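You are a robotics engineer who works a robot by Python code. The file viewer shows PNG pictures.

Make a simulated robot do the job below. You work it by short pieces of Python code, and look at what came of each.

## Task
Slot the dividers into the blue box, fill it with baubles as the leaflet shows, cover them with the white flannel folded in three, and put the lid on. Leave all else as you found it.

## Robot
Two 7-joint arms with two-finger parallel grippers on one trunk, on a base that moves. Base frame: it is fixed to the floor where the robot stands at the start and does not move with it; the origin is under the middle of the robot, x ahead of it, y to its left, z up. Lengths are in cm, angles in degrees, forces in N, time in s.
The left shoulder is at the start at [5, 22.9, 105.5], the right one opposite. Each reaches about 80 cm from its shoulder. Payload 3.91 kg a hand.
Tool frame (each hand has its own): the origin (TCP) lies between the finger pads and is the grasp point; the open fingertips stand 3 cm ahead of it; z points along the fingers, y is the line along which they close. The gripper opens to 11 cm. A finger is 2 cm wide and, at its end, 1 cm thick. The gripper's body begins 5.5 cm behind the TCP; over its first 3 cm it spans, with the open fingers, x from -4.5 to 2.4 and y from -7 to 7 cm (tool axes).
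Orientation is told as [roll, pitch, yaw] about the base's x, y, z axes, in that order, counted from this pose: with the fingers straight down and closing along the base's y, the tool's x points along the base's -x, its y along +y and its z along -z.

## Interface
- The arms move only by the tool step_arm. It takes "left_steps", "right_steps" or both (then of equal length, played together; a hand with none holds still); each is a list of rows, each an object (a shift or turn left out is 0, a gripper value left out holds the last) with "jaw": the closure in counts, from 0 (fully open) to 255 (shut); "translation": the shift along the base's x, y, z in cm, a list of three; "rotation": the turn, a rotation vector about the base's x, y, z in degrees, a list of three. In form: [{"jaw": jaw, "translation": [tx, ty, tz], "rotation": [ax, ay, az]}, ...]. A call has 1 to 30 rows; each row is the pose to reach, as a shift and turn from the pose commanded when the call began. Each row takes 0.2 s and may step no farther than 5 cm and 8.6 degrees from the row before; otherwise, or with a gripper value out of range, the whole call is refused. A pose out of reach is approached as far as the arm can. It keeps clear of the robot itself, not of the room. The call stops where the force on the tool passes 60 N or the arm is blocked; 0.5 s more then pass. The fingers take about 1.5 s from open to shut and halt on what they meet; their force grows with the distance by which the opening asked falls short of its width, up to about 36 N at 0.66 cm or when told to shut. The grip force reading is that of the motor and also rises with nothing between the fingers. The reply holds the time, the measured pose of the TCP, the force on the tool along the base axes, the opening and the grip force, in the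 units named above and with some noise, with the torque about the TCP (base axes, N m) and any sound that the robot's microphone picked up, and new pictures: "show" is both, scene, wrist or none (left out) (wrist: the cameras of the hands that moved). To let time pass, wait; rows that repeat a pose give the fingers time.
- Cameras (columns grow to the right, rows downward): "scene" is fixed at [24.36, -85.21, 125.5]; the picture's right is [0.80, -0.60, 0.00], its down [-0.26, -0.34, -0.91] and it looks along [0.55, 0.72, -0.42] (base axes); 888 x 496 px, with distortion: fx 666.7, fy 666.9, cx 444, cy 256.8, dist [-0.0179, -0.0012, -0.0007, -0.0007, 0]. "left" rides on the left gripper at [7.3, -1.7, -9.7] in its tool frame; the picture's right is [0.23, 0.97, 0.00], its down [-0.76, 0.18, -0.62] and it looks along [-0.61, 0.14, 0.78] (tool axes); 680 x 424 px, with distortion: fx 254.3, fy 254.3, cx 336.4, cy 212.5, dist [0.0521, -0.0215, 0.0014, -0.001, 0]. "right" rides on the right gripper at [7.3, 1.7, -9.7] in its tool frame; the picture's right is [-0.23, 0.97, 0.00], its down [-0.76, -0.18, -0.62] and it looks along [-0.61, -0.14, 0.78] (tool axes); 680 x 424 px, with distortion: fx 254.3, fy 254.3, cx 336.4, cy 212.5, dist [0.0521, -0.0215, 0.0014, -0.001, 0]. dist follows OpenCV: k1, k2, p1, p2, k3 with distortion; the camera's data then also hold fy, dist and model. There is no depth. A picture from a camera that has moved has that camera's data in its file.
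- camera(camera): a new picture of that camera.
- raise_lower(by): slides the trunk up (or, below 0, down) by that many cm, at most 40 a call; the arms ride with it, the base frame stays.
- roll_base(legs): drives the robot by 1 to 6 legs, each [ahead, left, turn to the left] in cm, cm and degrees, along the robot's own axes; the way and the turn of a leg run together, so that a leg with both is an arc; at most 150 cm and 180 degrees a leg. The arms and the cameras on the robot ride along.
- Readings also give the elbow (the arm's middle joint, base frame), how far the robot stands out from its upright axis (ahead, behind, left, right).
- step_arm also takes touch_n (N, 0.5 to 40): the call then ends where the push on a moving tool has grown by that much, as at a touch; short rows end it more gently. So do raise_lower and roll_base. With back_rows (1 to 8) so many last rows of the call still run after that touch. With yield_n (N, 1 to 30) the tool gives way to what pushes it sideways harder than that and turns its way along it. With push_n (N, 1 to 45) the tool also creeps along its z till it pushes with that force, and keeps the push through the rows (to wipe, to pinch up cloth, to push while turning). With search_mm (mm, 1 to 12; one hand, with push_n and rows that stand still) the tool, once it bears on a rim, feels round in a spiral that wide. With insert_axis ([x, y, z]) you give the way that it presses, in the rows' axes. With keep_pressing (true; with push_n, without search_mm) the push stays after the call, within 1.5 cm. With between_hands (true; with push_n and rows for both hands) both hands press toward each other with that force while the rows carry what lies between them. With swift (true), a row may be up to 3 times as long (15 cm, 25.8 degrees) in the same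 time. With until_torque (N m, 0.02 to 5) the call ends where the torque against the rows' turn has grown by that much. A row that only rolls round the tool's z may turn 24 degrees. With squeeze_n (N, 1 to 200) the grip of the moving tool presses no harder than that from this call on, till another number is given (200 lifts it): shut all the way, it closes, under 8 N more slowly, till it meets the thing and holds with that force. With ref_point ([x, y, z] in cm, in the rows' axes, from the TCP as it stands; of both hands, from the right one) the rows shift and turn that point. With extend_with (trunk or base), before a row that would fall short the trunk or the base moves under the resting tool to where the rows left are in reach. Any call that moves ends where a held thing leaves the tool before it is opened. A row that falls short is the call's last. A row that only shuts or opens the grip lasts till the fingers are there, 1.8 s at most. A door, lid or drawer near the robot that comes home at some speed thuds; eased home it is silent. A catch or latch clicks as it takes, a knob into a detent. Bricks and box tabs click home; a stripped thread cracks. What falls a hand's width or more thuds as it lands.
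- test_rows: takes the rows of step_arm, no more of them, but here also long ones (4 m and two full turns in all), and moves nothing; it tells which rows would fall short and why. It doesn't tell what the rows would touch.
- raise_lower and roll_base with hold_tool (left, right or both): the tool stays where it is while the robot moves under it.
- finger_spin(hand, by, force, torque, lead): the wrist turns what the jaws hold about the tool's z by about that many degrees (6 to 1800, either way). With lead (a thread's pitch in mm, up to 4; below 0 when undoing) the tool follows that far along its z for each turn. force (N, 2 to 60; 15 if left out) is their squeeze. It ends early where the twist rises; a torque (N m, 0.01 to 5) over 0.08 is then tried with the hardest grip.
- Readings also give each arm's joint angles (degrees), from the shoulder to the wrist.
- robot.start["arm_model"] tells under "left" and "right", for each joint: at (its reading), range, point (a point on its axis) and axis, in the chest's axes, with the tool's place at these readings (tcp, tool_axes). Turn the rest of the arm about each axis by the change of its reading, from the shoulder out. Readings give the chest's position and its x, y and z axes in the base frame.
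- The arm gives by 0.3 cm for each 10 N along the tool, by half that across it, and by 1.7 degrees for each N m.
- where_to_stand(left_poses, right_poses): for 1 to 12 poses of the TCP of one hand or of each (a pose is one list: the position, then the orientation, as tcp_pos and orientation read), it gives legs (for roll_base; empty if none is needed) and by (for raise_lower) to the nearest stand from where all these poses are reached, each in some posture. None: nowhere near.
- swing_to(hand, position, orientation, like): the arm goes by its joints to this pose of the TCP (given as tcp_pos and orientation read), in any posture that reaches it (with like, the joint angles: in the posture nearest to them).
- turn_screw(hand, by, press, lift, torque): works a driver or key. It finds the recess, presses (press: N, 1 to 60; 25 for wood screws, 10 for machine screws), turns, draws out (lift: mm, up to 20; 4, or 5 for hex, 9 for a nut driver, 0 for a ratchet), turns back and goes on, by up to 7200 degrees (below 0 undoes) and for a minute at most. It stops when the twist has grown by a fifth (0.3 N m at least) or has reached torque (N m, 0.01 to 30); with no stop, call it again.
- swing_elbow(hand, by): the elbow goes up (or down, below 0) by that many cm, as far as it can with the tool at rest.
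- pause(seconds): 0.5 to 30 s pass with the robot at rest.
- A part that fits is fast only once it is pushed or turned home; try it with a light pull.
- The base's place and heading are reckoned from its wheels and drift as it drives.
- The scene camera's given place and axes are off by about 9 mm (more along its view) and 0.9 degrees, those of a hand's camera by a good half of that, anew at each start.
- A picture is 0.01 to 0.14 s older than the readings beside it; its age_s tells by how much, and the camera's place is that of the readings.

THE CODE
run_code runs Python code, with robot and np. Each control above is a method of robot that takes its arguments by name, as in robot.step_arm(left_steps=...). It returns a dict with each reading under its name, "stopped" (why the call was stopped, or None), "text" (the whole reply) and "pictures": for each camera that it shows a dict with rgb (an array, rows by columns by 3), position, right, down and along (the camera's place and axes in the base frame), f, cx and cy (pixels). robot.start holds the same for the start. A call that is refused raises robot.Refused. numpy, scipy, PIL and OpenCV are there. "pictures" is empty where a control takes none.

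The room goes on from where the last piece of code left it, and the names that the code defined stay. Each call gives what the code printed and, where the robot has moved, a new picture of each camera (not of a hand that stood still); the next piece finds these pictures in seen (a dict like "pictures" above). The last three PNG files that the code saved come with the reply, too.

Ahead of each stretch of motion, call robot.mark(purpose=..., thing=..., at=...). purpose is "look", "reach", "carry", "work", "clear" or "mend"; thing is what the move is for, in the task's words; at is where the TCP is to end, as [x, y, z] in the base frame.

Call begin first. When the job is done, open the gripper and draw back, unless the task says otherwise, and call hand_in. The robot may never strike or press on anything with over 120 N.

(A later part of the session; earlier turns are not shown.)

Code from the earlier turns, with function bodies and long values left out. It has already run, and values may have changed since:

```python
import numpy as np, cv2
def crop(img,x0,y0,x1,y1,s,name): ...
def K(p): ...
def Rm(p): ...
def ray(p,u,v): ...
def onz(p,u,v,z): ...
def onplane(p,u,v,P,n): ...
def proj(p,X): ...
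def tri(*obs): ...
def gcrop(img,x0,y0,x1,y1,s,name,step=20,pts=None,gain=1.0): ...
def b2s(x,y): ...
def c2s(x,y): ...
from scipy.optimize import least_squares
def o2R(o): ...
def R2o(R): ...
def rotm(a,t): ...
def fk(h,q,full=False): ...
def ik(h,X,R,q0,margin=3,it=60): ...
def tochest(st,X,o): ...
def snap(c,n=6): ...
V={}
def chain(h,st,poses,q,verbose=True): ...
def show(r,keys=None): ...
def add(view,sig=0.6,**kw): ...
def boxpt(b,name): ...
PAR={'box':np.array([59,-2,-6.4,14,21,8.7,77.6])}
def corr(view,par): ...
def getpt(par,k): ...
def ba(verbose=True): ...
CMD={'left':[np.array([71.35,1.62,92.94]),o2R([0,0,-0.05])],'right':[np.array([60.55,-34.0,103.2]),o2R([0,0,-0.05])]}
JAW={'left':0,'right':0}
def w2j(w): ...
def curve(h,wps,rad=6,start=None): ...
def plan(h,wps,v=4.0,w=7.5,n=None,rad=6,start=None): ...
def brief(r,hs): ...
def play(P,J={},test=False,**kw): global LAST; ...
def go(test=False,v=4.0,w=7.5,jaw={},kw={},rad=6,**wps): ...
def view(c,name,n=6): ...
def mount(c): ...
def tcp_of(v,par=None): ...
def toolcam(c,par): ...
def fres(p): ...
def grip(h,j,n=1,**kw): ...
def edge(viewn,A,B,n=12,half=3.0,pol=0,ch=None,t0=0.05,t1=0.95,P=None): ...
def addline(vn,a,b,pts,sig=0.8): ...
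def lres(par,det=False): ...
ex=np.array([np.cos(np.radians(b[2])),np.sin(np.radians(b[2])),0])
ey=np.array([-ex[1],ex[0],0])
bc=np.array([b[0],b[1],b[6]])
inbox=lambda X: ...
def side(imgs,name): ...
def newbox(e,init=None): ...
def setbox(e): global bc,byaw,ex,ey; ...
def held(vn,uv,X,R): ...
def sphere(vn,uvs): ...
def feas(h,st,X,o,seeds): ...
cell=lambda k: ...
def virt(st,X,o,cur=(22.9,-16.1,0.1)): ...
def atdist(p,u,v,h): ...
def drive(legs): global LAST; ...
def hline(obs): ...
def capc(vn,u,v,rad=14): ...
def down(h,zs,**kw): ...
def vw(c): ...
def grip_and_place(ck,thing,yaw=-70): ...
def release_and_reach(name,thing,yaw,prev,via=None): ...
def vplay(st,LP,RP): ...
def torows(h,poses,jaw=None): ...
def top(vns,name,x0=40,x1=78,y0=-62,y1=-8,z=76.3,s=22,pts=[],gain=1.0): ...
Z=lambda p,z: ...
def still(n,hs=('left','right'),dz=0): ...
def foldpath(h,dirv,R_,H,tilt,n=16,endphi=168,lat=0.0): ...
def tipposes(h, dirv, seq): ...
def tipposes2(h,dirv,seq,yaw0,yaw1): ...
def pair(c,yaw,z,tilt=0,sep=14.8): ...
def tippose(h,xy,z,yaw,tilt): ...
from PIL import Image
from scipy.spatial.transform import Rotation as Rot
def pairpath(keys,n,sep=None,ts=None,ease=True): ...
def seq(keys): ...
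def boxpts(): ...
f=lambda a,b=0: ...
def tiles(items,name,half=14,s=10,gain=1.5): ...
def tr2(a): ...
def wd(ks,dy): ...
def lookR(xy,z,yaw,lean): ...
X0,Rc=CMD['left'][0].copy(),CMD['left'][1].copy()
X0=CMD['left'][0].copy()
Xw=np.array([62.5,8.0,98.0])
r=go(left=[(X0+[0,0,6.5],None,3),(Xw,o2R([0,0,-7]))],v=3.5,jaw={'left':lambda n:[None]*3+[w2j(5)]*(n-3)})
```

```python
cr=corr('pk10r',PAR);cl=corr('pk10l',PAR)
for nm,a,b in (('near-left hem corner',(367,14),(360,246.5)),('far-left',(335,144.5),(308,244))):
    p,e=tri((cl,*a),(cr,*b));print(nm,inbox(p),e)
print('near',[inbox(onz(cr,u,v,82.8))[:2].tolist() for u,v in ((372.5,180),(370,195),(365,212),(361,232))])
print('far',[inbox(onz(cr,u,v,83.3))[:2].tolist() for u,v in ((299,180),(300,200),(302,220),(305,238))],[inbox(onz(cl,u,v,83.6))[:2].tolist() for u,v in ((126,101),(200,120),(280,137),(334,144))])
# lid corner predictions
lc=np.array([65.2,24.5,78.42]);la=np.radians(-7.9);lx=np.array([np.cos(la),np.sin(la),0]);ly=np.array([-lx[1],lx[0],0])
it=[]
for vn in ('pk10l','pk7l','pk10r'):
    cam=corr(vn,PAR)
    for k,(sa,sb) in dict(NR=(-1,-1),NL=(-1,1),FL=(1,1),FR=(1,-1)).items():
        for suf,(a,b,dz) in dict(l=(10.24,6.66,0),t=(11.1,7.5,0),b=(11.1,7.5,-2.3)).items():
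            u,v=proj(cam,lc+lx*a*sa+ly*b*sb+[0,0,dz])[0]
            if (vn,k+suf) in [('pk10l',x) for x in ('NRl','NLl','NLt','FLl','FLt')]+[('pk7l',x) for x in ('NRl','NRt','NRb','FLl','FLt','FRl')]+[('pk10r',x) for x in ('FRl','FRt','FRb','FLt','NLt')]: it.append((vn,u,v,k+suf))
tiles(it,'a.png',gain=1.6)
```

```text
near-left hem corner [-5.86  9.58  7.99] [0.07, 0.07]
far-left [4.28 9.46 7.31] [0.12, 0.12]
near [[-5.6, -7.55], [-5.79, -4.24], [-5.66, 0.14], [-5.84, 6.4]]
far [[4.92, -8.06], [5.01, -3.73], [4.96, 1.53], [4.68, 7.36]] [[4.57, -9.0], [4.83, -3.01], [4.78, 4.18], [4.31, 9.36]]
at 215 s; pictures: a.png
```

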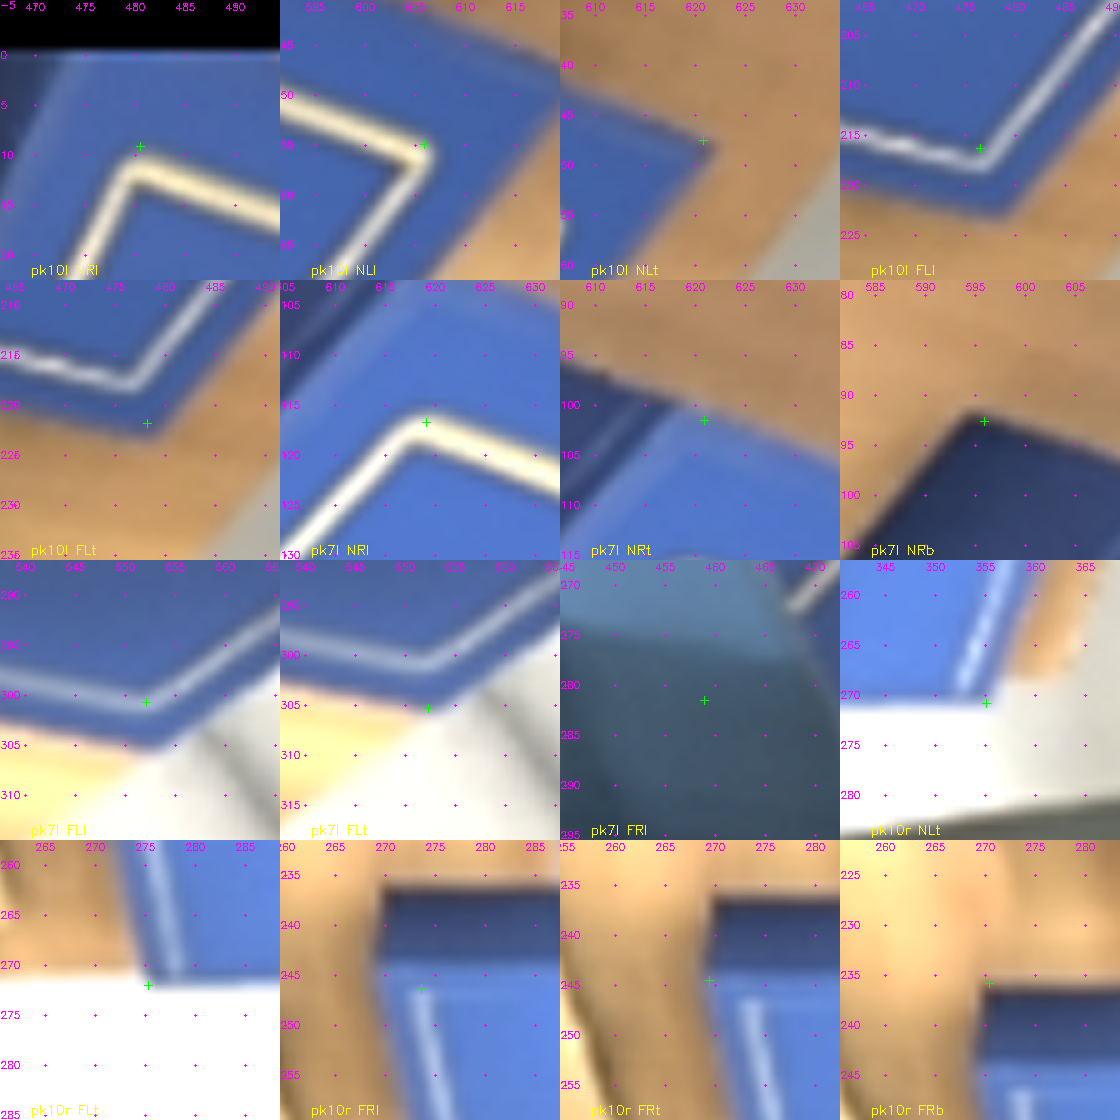

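```python
LO={'pk10l':dict(NRl=(479.6,11.3),NLl=(606.2,56.0),NLt=(622.3,48.0),FLl=(476.7,218.1),FLt=(478.9,223.2)),
'pk7l':dict(NRl=(618.2,117.2),NRt=(618.6,100.2),NRb=(594.4,91.3),FLl=(552,301.4),FLt=(552.8,305.9)),
'pk10r':dict(FRl=(273.5,246.7),FRt=(268.8,244.3),FRb=(269.5,236.2),FLt=(274.7,272),NLt=(355.6,271.2)),
'pk3l':dict(FRl=(633.6,161.5))}
def lidpt(p,k):
    x,y,yw,a,b,zt,al,bl,zb=p;ux=np.array([np.cos(np.radians(yw)),np.sin(np.radians(yw)),0]);uy=np.array([-ux[1],ux[0],0])
    sa=-1 if k[0]=='N' else 1;sb=1 if k[1]=='L' else -1
    A,B=(al,bl) if k[2]=='l' else (a,b)
    return np.array([x,y,zb if k[2]=='b' else zt])+ux*A*sa+uy*B*sb
def fitlid():
    cams={n:corr(n,PAR) for n in LO}
    def res(p): return np.r_[np.concatenate([proj(cams[n],lidpt(p,k))[0]-uv for n in LO for k,uv in LO[n].items()]),(p[8]-76.13)/0.1]
    s=least_squares(res,[65.2,24.5,-7.9,11.1,7.5,78.42,10.24,6.66,76.13],loss='soft_l1');print(np.round(s.x,2),np.sqrt(np.mean(s.fun**2)));print(np.round(s.fun,1));return s.x
LID=fitlid()
lc=np.array([LID[0],LID[1],LID[5]]);la=np.radians(LID[2]);lx=np.array([np.cos(la),np.sin(la),0]);ly=np.array([-lx[1],lx[0],0])
inlid=lambda X:np.round([(X-lc)@lx,(X-lc)@ly,X[2]-lc[2]],2)
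for uv in ((501,104.5),(458.5,170.5)):print('leg',inlid(onz(cl,*uv,LID[5])))
for cam,uv in ((cl,(500,131)),(cl,(480,162)),(cr,(317,269.6)),(cr,(308,269.7)),(cr,(326,269.4))):print('bar',inlid(onplane(cam,*uv,lc,ly)))
```

```text
[65.29 24.53 -7.84 11.21  7.7  78.39 10.25  6.7  76.13] 0.42363695086219216
[ 0.2 -1.  -0.5 -0.2  0.6 -0.  -0.  -1.3  0.1 -0.2 -0.4  0.4  0.4  0.3  0.1  0.5  0.  -0.4  0.   0.4 -0.3 -0.4 -0.3 -0.2  0.  -0.6  0.   0.4 -0.5 -0.1 -0.1  0.5 -0. ]
leg [-3.98  0.08  0.  ]
leg [4.16 0.13 0.  ]
bar [-2.05 -0.    2.57]
bar [1.47 0.   2.78]
bar [-0.03 -0.    2.89]
bar [ 2.2  -0.    2.88]
bar [-2.29  0.    2.87]
at 215 s; pictures: none, as the robot has not moved
```

```python
Rl=o2R([0,0,LID[2]]);Xg=np.array([LID[0],LID[1],81.75])
robot.mark(purpose='reach',thing='lid',at=[float(x) for x in Xg])
r=go(left=[(Xg+[-0.4,-2,11],Rl,4),(Xg+[0,0,6],Rl)],jaw={'left':w2j(4)});JAW['left']=w2j(4)
view('left','ld1')
cam=corr('ld1',PAR);it=[]
for k in ('NRl','NLl','FRl','FLl','NRt','NLt','FRt','FLt'):
    u,v=proj(cam,lidpt(LID,k))[0];print(k,round(u,1),round(v,1))
    if 0<u<680 and 0<v<424:it.append(('ld1',u,v,k))
for s in (-1,1):
    u,v=proj(cam,lc+lx*4.05*s)[0];it.append(('ld1',u,v,'leg'))
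u,v=proj(cam,lc+[0,0,2.8])[0];it.append(('ld1',u,v,'bar'))
tiles(it,'a.png',gain=1.3)
```

```text
t 216.6 stopped: None
  left [65.08, 24.8, 87.74] [-0.3, -0.1, -7.9] F [0.0, -0.3, 0.4] T [-0.01, 0.01, 0.01] w 4.01 g 0.1 q [88.9, 67.1, -86.0, 95.6, 90.1, -92.7, 27.1] el [39.4, 40.29, 105.23]
  > left joints allow a turn about the tool's z of: [200.0, -140.0]
NRl 247.0 -109.6
NLl 507.5 -17.5
FRl 242.9 220.9
FLl 376.2 245.5
NRt 225.2 -146.4
NLt 536.5 -35.0
FRt 232.0 226.2
FLt 382.3 253.3
at 217 s; pictures: scene, left, a.png
```

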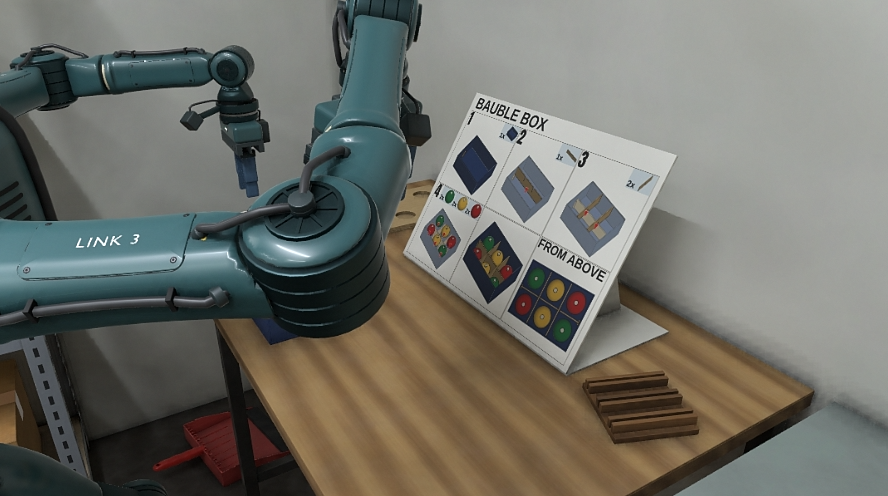

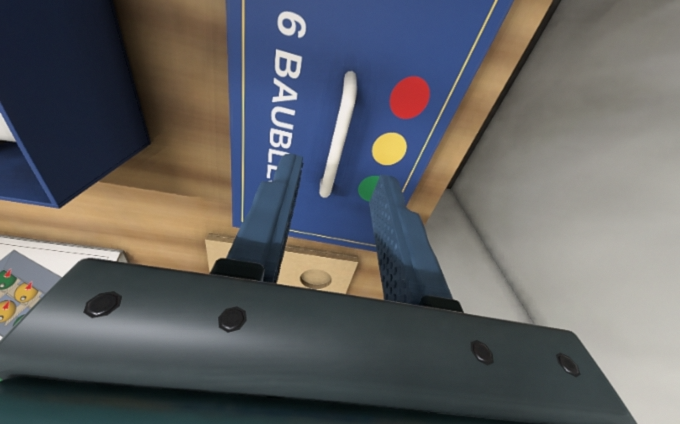

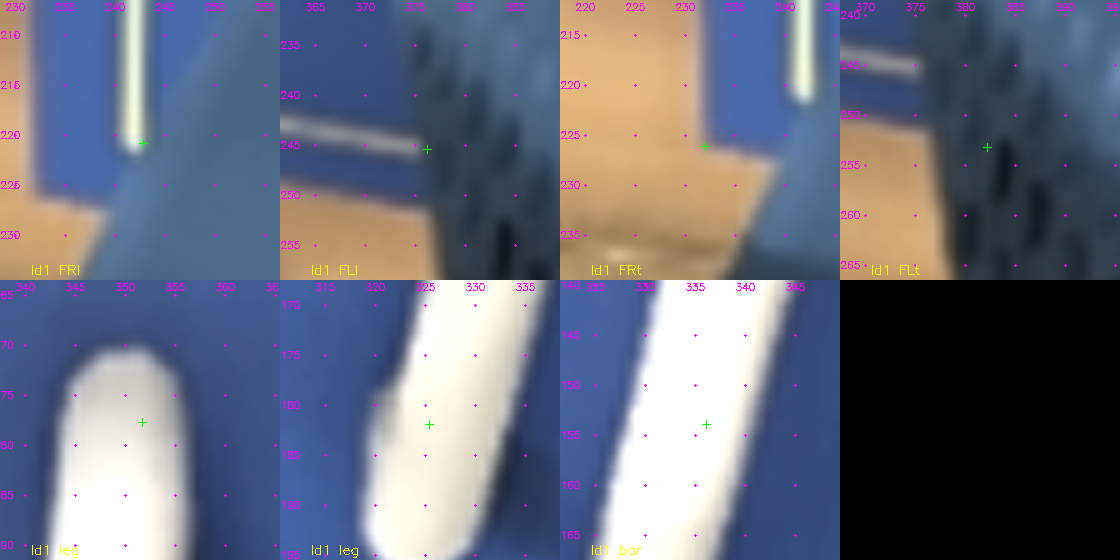

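```python
view('left','ld1',12)
Xa,Ra=tcp_of('ld1') if isinstance(tcp_of('ld1'),tuple) else (None,None)
print(Xa,R2o(Ra),CMD['left'][0])
cam=corr('ld1',PAR)
print('bar',[inlid(onz(cam,u,v,81.2)) for u,v in ((334.4,153.8),(349,95),(327,185))], inlid(onz(cam,231.7,226.2,LID[5])))
print('tcp in lid',inlid(Xa))
```

```text
[65.04585128 24.67755085 87.80008035] [-0.28664541 -0.22282967 -7.97414488] [65.28989891 24.53439778 87.75      ]
bar [array([ 0.01, -0.12,  2.81]), array([-3.69, -0.15,  2.81]), array([ 2.51, -0.07,  2.81])] [11.22 -7.73  0.  ]
tcp in lid [-0.26  0.11  9.41]
at 217 s; pictures: none, as the robot has not moved
```

```python
X0=CMD['left'][0].copy();Xg=np.array([X0[0],X0[1],81.72])+lx*0.24-ly*0.2
robot.mark(purpose='reach',thing='lid',at=[float(x) for x in Xg])
P={'left':[(X0+(Xg-X0)*np.array([min(1,2*s),min(1,2*s),s]),Rl) for s in (0.25,0.55,0.8,0.95,1.0)]+[(Xg,Rl)]}
r=play(P,{'left':[w2j(3.4),w2j(2.8),w2j(2.4),w2j(2.2),w2j(2.2),255]},squeeze_n=200);JAW['left']=255
view('left','ld2',12);print(tcp_of('ld2')[0],R2o(tcp_of('ld2')[1]))
```

```text
t 218.4 stopped: None
  left [65.25, 24.24, 81.76] [0.1, -0.2, -8.0] F [0.3, -0.5, -0.6] T [-0.02, -0.02, 0.0] w 0.66 g 35.9 q [83.1, 65.8, -89.7, 94.8, 86.5, -84.2, 27.6] el [39.89, 40.05, 103.7]
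  > left joints allow a turn about the tool's z of: [200.0, -140.0]
[65.30036525 24.34938223 81.70772204] [ 0.09483779 -0.194953   -7.99557589]
at 218 s; pictures: scene, left
```

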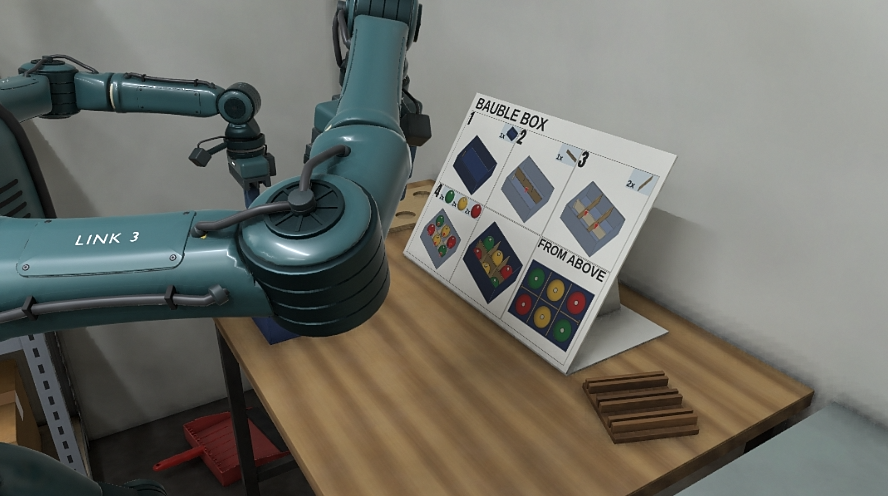

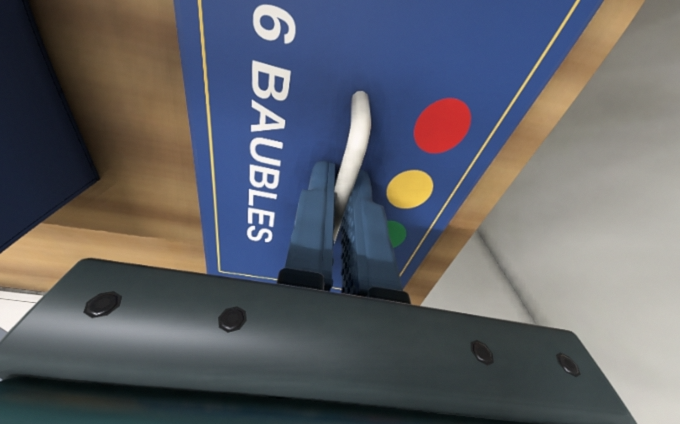

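```python
X0=CMD['left'][0].copy();Rb_=o2R([0,0,byaw-90]);Xh=Z(f(0,0),92.6)
wps=[(X0+[0,0,12.5],o2R([0,0,-22]),5),(Z(f(0.5,5),94),o2R([0,0,-90]),4),(Xh,Rb_)]
P={'left':plan('left',wps,3.5,7)}
for X,Rh in P['left']:
    yw=np.radians(R2o(Rh)[2]);ux=np.array([np.cos(yw),np.sin(yw),0]);uy=np.array([-ux[1],ux[0],0])
    print(np.round(X,1),round(np.degrees(yw)),'min ey',round(min((X+ux*a*11.2+uy*b*7.7-bc)@ey for a in(-1,1) for b in(-1,1)),1),'bottom',round(X[2]-5.6,1))
r=play(P,test=True)
```

```text
[65.5 24.3 82.6] -9 min ey 17.3 bottom 77.0
[65.5 24.3 85.1] -12 min ey 16.8 bottom 79.5
[65.5 24.3 88.5] -16 min ey 16.1 bottom 82.9
[65.4 23.8 91.9] -20 min ey 14.9 bottom 86.3
[65.1 22.4 93.5] -26 min ey 12.6 bottom 87.9
[64.8 20.9 94. ] -33 min ey 10.2 bottom 88.4
[64.4 19.  94.2] -40 min ey 7.6 bottom 88.6
[64.  17.  94.1] -47 min ey 5.0 bottom 88.5
[63.6 14.9 94.1] -53 min ey 2.6 bottom 88.5
[63.1 12.9 94.1] -60 min ey 0.5 bottom 88.5
[62.7 10.8 94.1] -67 min ey -1.5 bottom 88.5
[62.3  8.8 94.1] -74 min ey -3.4 bottom 88.5
[61.9  6.8 94. ] -81 min ey -4.9 bottom 88.4
[61.5  5.  93.9] -87 min ey -6.2 bottom 88.3
[60.9  2.3 93.5] -92 min ey -8.4 bottom 87.9
[60.4 -0.1 92.8] -95 min ey -10.5 bottom 87.2
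[60.3 -0.9 92.6] -96 min ey -11.2 bottom 87.0
every row is in reach
at 218 s; pictures: scene
```

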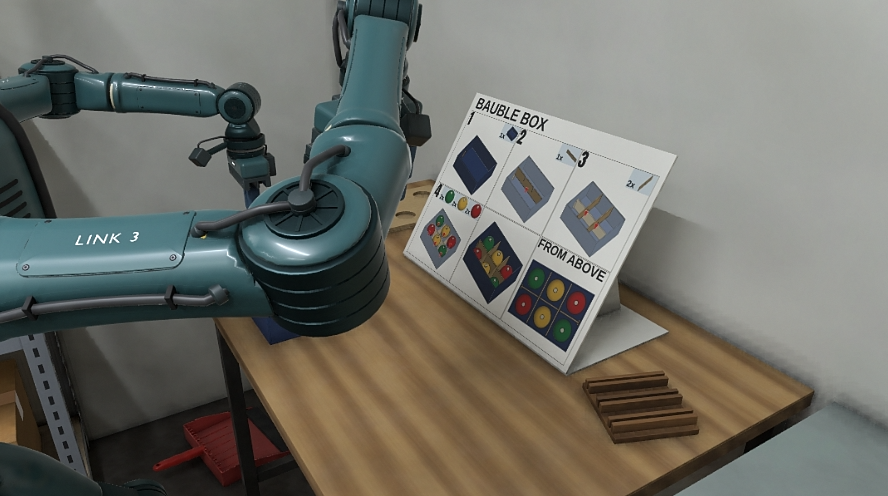

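```python
robot.mark(purpose='carry',thing='lid',at=[float(x) for x in Z(f(0,0),88.6)])
r=play(P)
view('left','ld3l',12);view('right','ld3r',12);print(tcp_of('ld3l')[0],R2o(tcp_of('ld3l')[1]))
gcrop(V['ld3r'],255,120,425,290,6,'a.png',10,gain=1.3)
Image.fromarray(cv2.addWeighted(V['ld2']['rgb'],0.5,V['ld3l']['rgb'],0.5,0)).save('b.png')
```

```text
t 222.3 stopped: None
  left [60.0, -0.95, 92.72] [0.1, -0.5, -95.7] F [-0.1, -0.4, -0.7] T [-0.01, -0.03, -0.03] w 0.66 g 35.3 q [94.3, 34.9, -83.5, 103.0, 95.5, -97.5, -20.5] el [50.41, 27.48, 107.09]
  > left joints allow a turn about the tool's z of: [150.0, -190.0]
[59.92516313 -0.81380707 92.71573039] [  0.17213926  -0.39517568 -95.80510978]
at 222 s; pictures: scene, left, a.png, b.png
```

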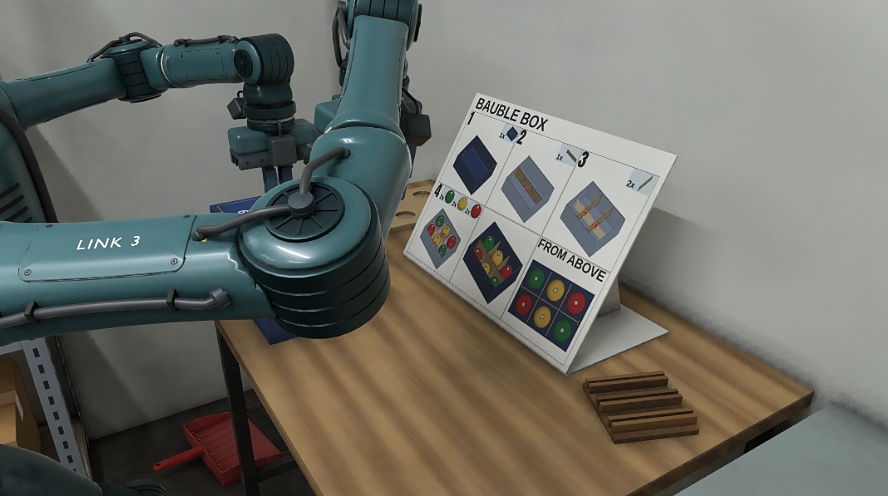

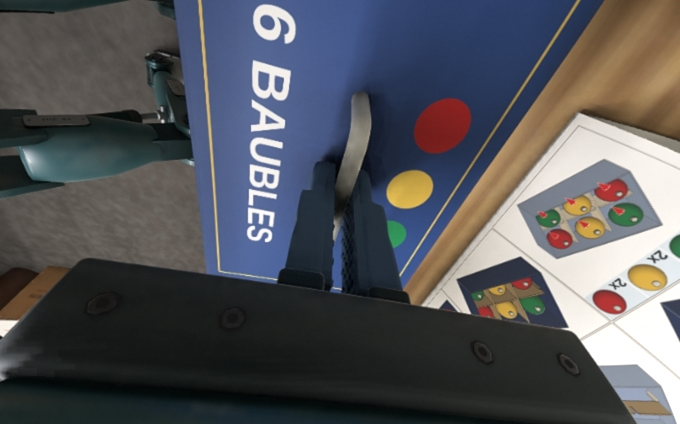

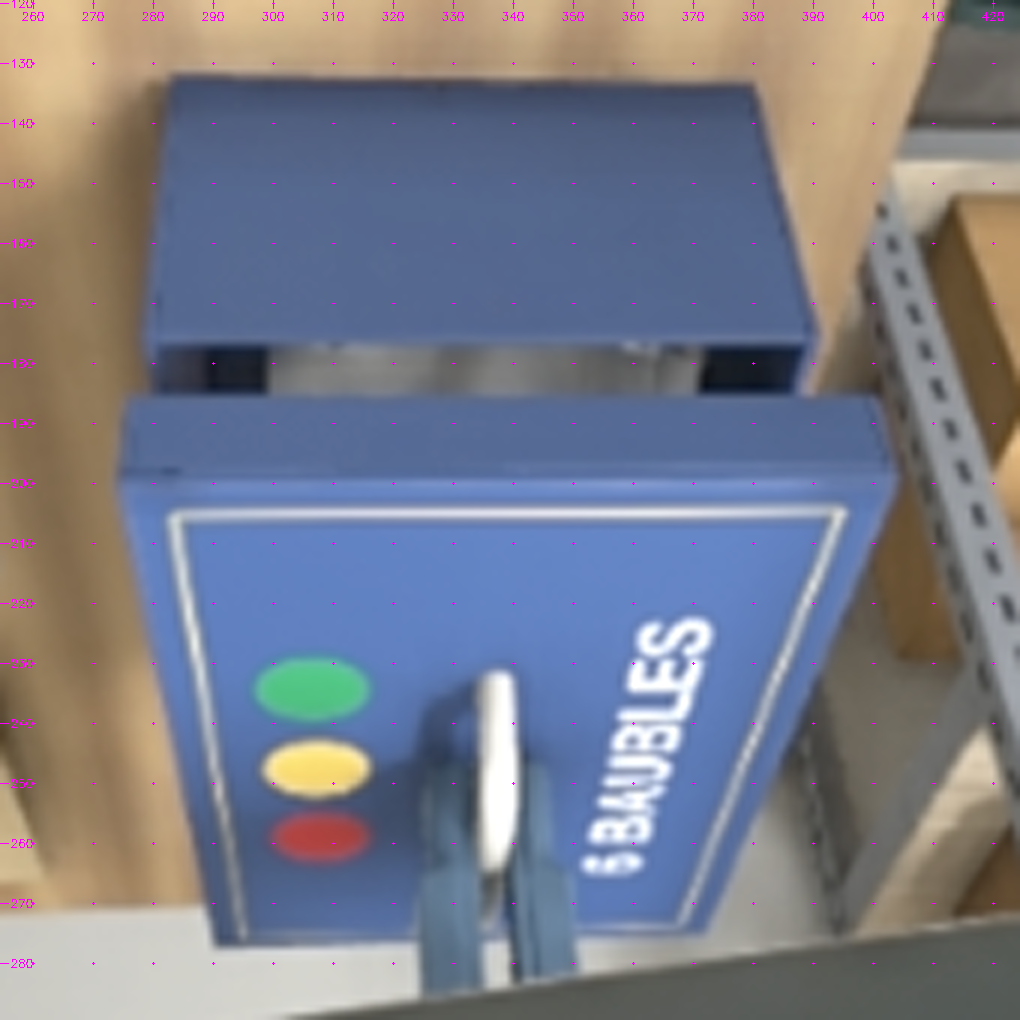

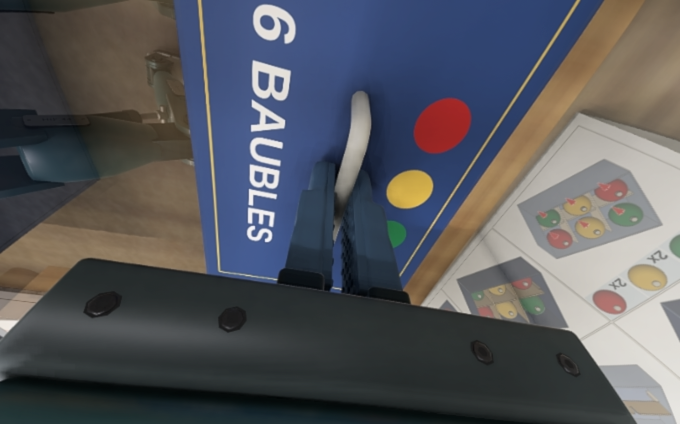

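```python
ob=dict(FRb=(283,131.7),NRb=(380.2,133.5),FRt=(278.5,176.3),NRt=(391.3,176.3))
ob2=dict(FLt=(293.5,254.5),NLt=(366.5,253))
ol=dict(FLb=(275.7,185.5),FRb=(400.8,185.3),FLt=(274,199.5),FRt=(404.2,198.7),FLl=(283.4,205.5),FRl=(394.8,204.8),NLt=(290,277.2),NRt=(372.5,275))
tiles([('ld3r',*uv,'box'+k) for k,uv in ob.items()]+[('ld3r',*uv,'lid'+k) for k,uv in ol.items()]+[('pk10r',*uv,'box'+k) for k,uv in ob2.items()]+[('pk10r',*ob[k],'box'+k) for k in ('FRt','NRt')],'a.png',half=9,s=15,gain=1.3)
```

```text
at 222 s; pictures: a.png
```

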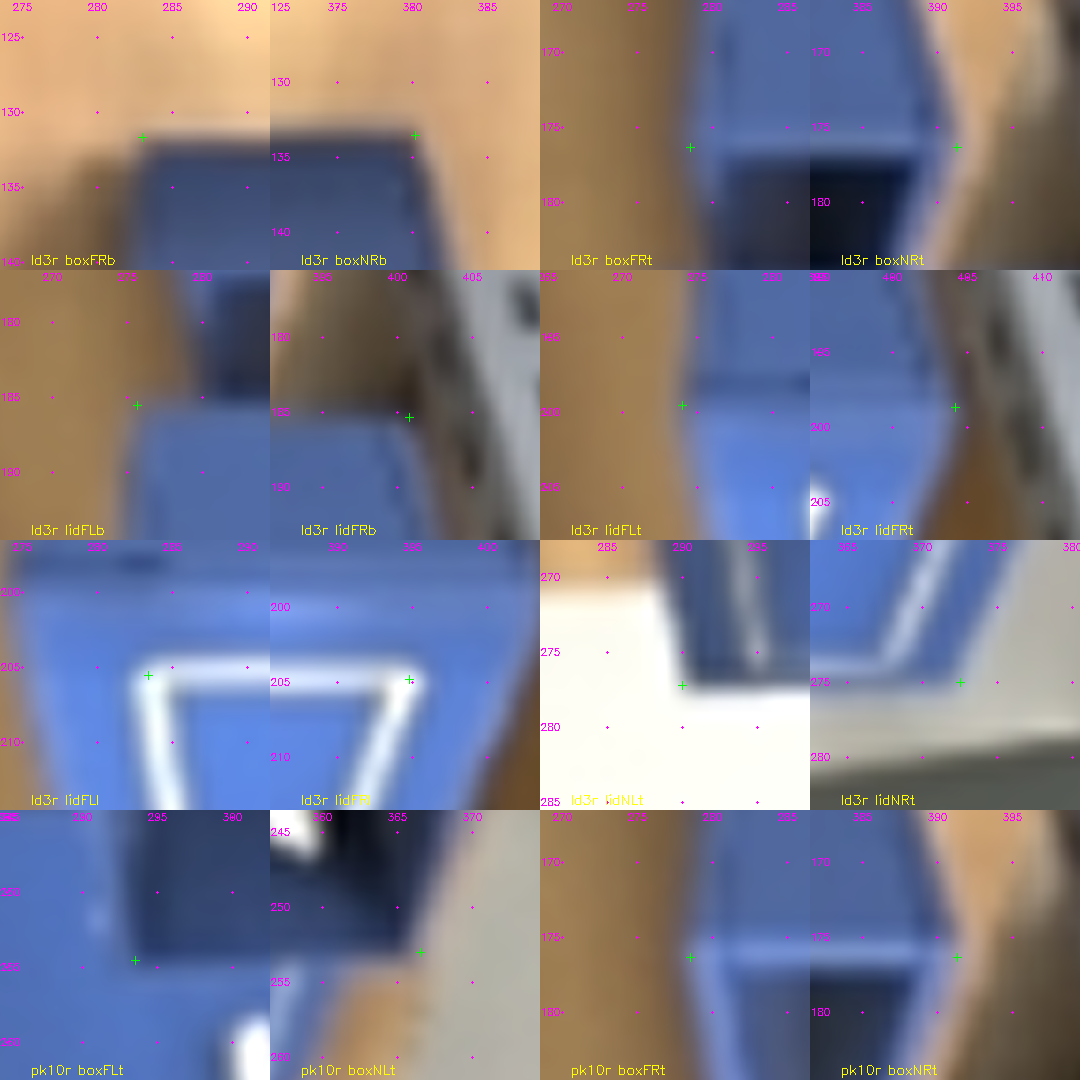

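```python
ob=dict(FRb=(283,131.4),NRb=(380.2,133.3),FRt=(278.3,175.4),NRt=(391.5,175.2),FLt=(292.8,255.2),NLt=(366.8,253.6))
ol=dict(FLb=(275.8,185.3),FRb=(400.8,185.3),FLt=(273.9,199.1),FRt=(404.2,198.4),FLl=(283.4,205.3),FRl=(395.0,204.8),NLt=(290.3,277.4),NRt=(372.5,275.3))
cam=corr('ld3r',PAR)
def bpt(p,k):
    yw=np.radians(p[2]);ux=np.array([np.cos(yw),np.sin(yw),0]);uy=np.array([-ux[1],ux[0],0])
    return np.array([p[0],p[1],p[3]+(8.9 if k[2]=='t' else 0)])+ux*7.2*(1 if k[0]=='F' else -1)+uy*10.76*(1 if k[1]=='L' else -1)
def fitbox(cam,ob,zs=0.1):
    s=least_squares(lambda p:np.r_[np.concatenate([proj(cam,bpt(p,k))[0]-uv for k,uv in ob.items()]),(p[3]-76.13)/zs*0.3],[bc[0],bc[1],byaw,76.13]);print('box',np.round(s.x,2),np.round(s.fun,1));return s.x
def lpt(p,k):
    Rl_=Rot.from_euler('xyz',[p[4],p[5],p[2]],degrees=True).as_matrix()
    loc=lidpt([0,0,0,LID[3],LID[4],0,LID[6],LID[7],-2.26],k)
    return np.array([p[0],p[1],p[3]])+Rl_@loc
def fitl(cam,ol,z0,zs=0.1,ts=0.5):
    s=least_squares(lambda p:np.r_[np.concatenate([proj(cam,lpt(p,k))[0]-uv for k,uv in ol.items()]),(p[3]-z0)/zs*0.3,p[4]/ts*0.3,p[5]/ts*0.3],[bc[0],bc[1],byaw-90,z0,0,0]);print('lid',np.round(s.x,2),np.round(s.fun,1));return s.x
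Xa,Ra=tcp_of('ld3l');X2,R2=tcp_of('ld2')
# in-hand pose from the grip picture
c2=corr('ld2',PAR)
print('ld2 lid pts',[inlid(onz(c2,u,v,LID[5])) for u,v in ((218.7,271.5),(206.5,273),(198.5,2),(578,2),(360,97))])
for zs in (0.1,1):
    pb=fitbox(cam,ob,zs);pl_=fitl(cam,ol,Xa[2]-3.32,zs)
    print('lid-box',np.round([(pl_[:2]-pb[:2])@ex[:2],(pl_[:2]-pb[:2])@ey[:2],pl_[2]+90-pb[2],pl_[3]-pb[3]-8.9],2))
print('tcp-box',inbox(Xa),R2o(Ra)[2]+90-byaw,'tcp in lid at grip',inlid(X2),R2o(R2)[2]-LID[2])
```

```text
ld2 lid pts [array([10.27, -6.92,  0.  ]), array([10.66, -7.81,  0.  ]), array([-5.88, -6.9 ,  0.  ]), array([-9.18,  6.53,  0.  ]), array([-4.22, -0.21,  0.  ])]
box [60.25 -0.93 -5.36 76.18] [ 0.1  0.3  0.1 -0.4  0.3 -0.1 -0.2 -0.1 -0.1  0.4 -0.2 -0.   0.1]
lid [ 60.02  -0.63 -95.62  89.24  -0.22  -0.03] [-0.2 -0.1  0.  -0.  -0.1  0.5  0.5  0.7  0.2 -0.5 -0.5 -0.6 -0.   0.3  0.1 -0.  -0.5 -0.1 -0. ]
lid-box [-0.26  0.28 -0.26  4.16]
box [60.25 -0.94 -5.36 76.19] [ 0.1  0.3  0.1 -0.4  0.2 -0.1 -0.2 -0.1 -0.1  0.5 -0.2  0.   0. ]
lid [ 60.02  -0.61 -95.61  89.22  -0.23  -0.03] [-0.2 -0.1 -0.  -0.  -0.   0.5  0.4  0.7  0.3 -0.5 -0.5 -0.6 -0.   0.2  0.1 -0.1 -0.1 -0.1 -0. ]
lid-box [-0.26  0.31 -0.26  4.13]
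tcp-box [-0.37  0.09 16.58] -0.11938142663467399 tcp in lid at grip [ 0.04 -0.18  3.32] -0.1569065121441824
at 222 s; pictures: none, as the robot has not moved
```

```python
X0=CMD['left'][0].copy();R1=o2R([0,0.2,byaw-90+0.2]);X1=X0+ex*0.3-ey*0.18+[0,0,-1.5]
r=play({'left':[(X0+(X1-X0)*s,R1) for s in (0.5,0.9,1.0)]})
view('left','ld4l',12);view('right','ld4r',12);Xa,Ra=tcp_of('ld4l');print('tcp-box',inbox(Xa),R2o(Ra))
cam=corr('ld4r',PAR);p0=pl_.copy();p0[:2]+=(ex*0.3-ey*0.18)[:2];p0[3]-=1.5
tiles([('ld4r',*proj(cam,lpt(p0,k))[0],'lid'+k) for k in ol]+[('ld4r',*ob[k],'box'+k) for k in ('FRb','NRb','FRt','NRt')],'a.png',half=9,s=15,gain=1.3)
gcrop(V['ld4r'],255,120,425,290,6,'b.png',10,gain=1.3)
```

```text
t 223.4 stopped: None
  left [60.38, -1.06, 91.09] [0.0, -0.2, -95.6] F [0.3, -0.7, 0.5] T [0.01, 0.01, 0.03] w 0.66 g 35.6 q [92.7, 34.6, -84.4, 102.5, 93.8, -96.3, -20.8] el [50.83, 27.07, 106.57]
  > left joints allow a turn about the tool's z of: [150.0, -190.0]
tcp-box [ 0.1  -0.01 14.99] [  0.08438035  -0.17260503 -95.64889883]
at 223 s; pictures: scene, left, a.png, b.png
```

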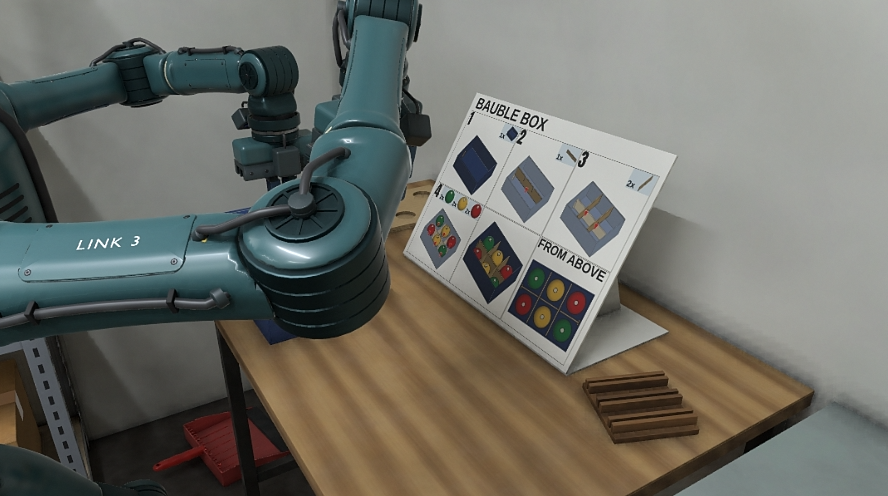

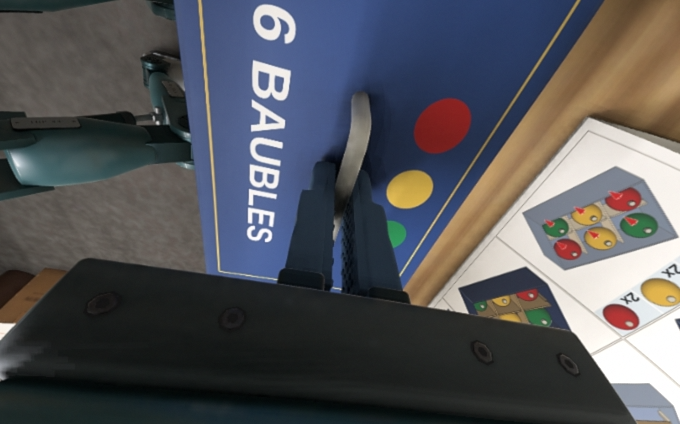

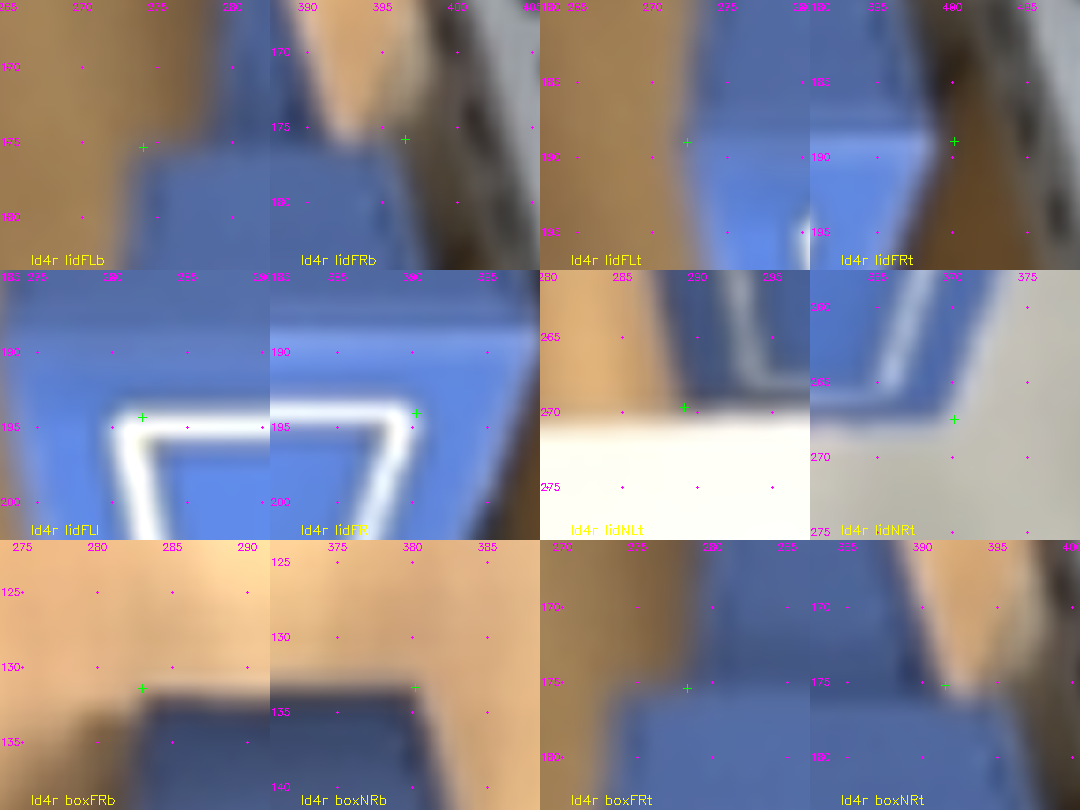

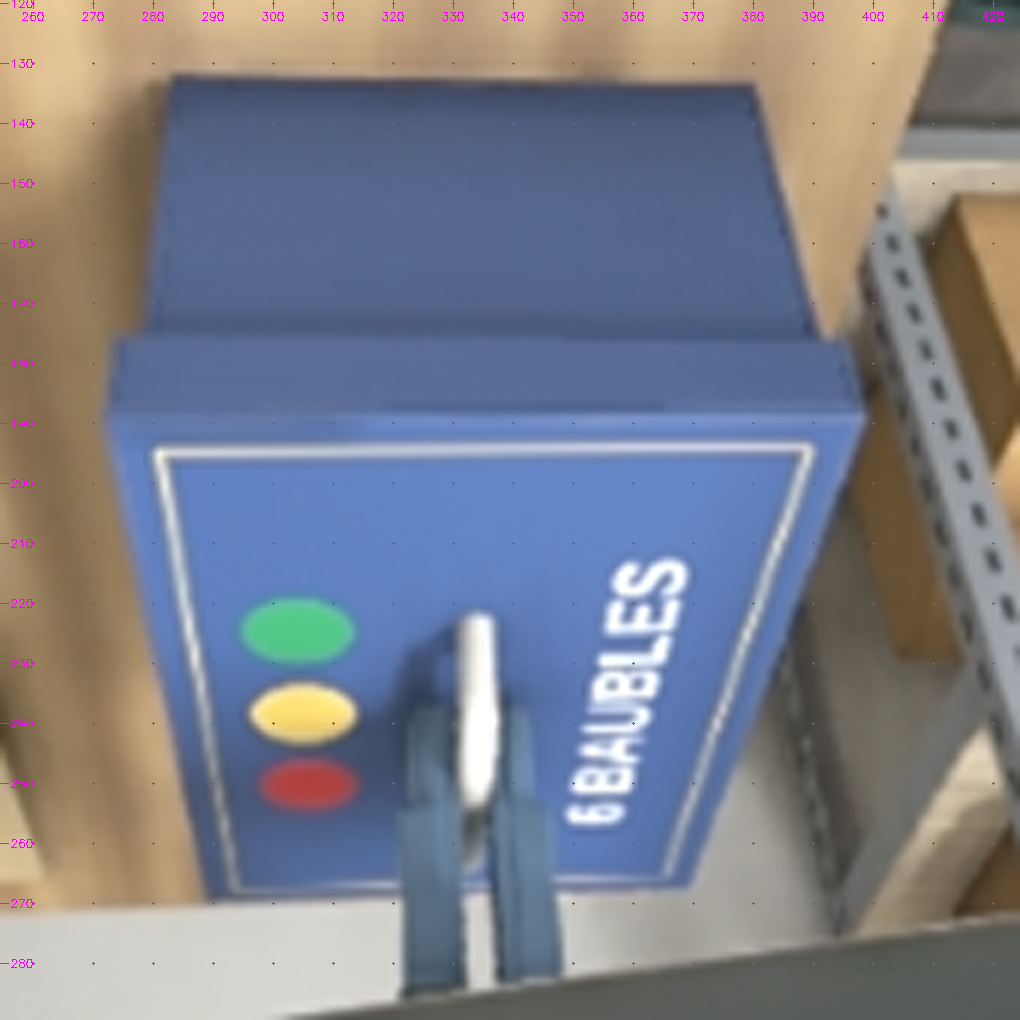

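```python
X0=CMD['left'][0].copy();X1=X0-ex*0.11-ey*0.06
P={'left':[(Z(X1[:2],z),R1) for z in (90.9,90.6,90.3,89.9,89.5,89.1,88.8,88.6,88.45,88.3,88.15)]}
r=play(P,touch_n=4)
if r['stopped']: CMD['left']=[Z(X1[:2],r['left_tcp_pos'][2]),R1]
print([l for l in r['text'].split('\n') if 'sound' in l or 'click' in l])
view('left','ld5l',12);view('right','ld5r',12);Xa,Ra=tcp_of('ld5l');print('tcp-box',inbox(Xa),R2o(Ra))
gcrop(V['ld5r'],255,120,425,290,6,'b.png',10,gain=1.3)
```

```text
t 226.0 stopped: stopped in row 11 (left hand): the force on the tool changed by as much as was asked; the commanded pose now lies on the row's line, as far along as the tool got
  left [60.39, -1.22, 88.79] [0.1, -0.2, -95.6] F [-0.5, 0.7, 2.2] T [-0.02, 0.01, 0.02] w 0.66 g 36.4 q [90.3, 34.7, -86.3, 103.1, 91.1, -93.4, -20.6] el [50.79, 27.3, 105.69]
  > left joints allow a turn about the tool's z of: [150.0, -190.0]
  > stopped in row 11 (left hand): the force on the tool changed by as much as was asked; the commanded pose now lies on the row's line, as far along as the tool got
  (resynced left )
[]
tcp-box [ 0.   -0.29 12.69] [  0.04542274  -0.21923058 -95.72516117]
at 226 s; pictures: scene, left, b.png
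```

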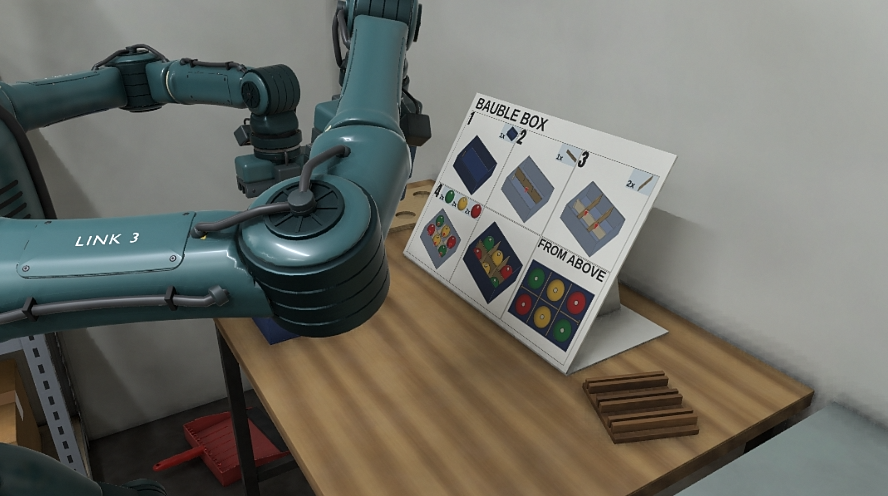

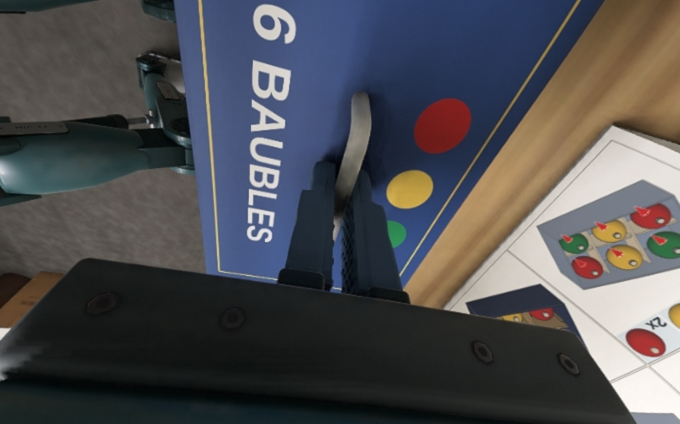

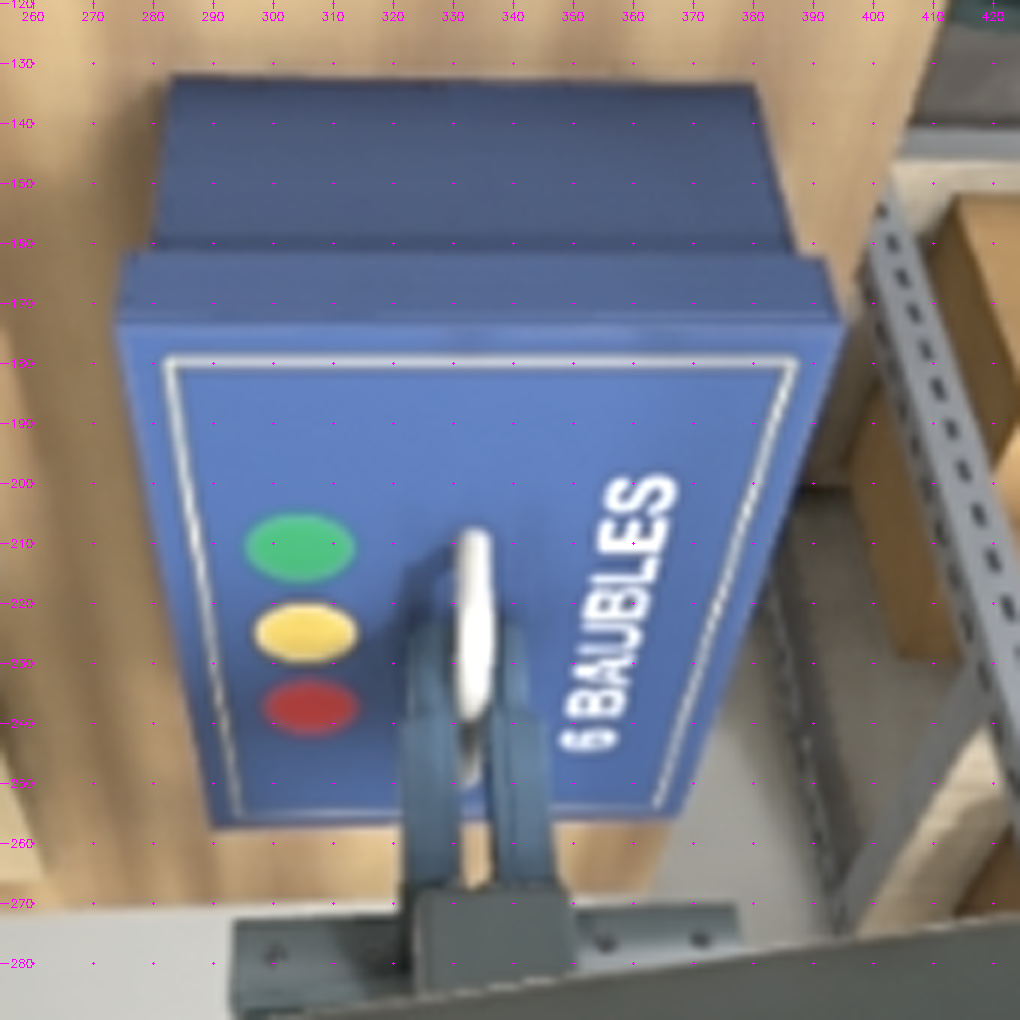

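```python
robot.mark(purpose='work',thing='lid',at=[float(x) for x in Z(X1[:2],88.6)])
r=play(still(5,('left',),dz=-0.25),push_n=15)
print(r['text'][:900])
view('left','ld6l',12);view('right','ld6r',12);Xa,Ra=tcp_of('ld6l');print('tcp-box',inbox(Xa),R2o(Ra))
cam=corr('ld6r',PAR);p0=pl_.copy();p0[:2]=pb[:2];p0[3]=pb[3]+8.9+0.25;p0[2]=pb[2]-90;p0[4:]=0
tiles([('ld6r',*proj(cam,lpt(p0,k))[0],'lid'+k) for k in ol]+[('ld6r',*ob[k],'box'+k) for k in ('FRb','NRb')],'a.png',half=9,s=15,gain=1.3)
```

```text
t 227.1 stopped: None
  left [60.26, -1.35, 88.57] [0.3, -0.2, -95.7] F [0.7, 0.6, 14.2] T [-0.04, 0.0, 0.0] w 0.66 g 36.2 q [90.1, 34.7, -86.3, 103.2, 90.8, -93.3, -20.6] el [50.77, 27.22, 105.72]
  > left joints allow a turn about the tool's z of: [150.0, -190.0]
  (resynced left )
time: 227.1
left_tcp_pos: [60.26, -1.35, 88.57]
left_orientation: [0.3, -0.2, -95.7]
left_ft_force: [0.7, 0.6, 14.2]
left_mean force: [1.08, 0.74, 14.26]
left_ft_torque: [-0.04, 0.0, 0.0]
left_width: 0.66
left_grasp_force: 36.2
left_joint angles: [90.1, 34.7, -86.3, 103.2, 90.8, -93.3, -20.6]
left_elbow: [50.77, 27.22, 105.72]
right_tcp_pos: [59.45, -24.85, 101.05]
right_orientation: [-0.2, -14.7, 100.0]
right_ft_force: [0.6, -0.1, 0.5]
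right_mean force: [0.14, 0.05, 0.02]
right_ft_torque: [0.03, -0.02, 0.02]
right_width: 10.99
right_grasp_force: 0.1
right_joint angles: [92.6, 34.5, -68.4, 91.9, -75.8, 102.6, 135.3]
right_elbow: [41.75, -50.03, 107.42]
left joints allow a turn about the tool's z of: [150.0, -190.0]
trunk travel left (down, up): [-27.5, 22.8]
robot x, y, heading: [15.11, -7.81, -6.5]
stands out: [53.8, 29.5, 44.9, 46.1]
chest position: [14.62, -7.79, 105.41]
chest axes: [
tcp-box [ 0.03 -0.23 12.45] [  0.32032858  -0.18523841 -95.62346907]
at 227 s; pictures: scene, a.png
```

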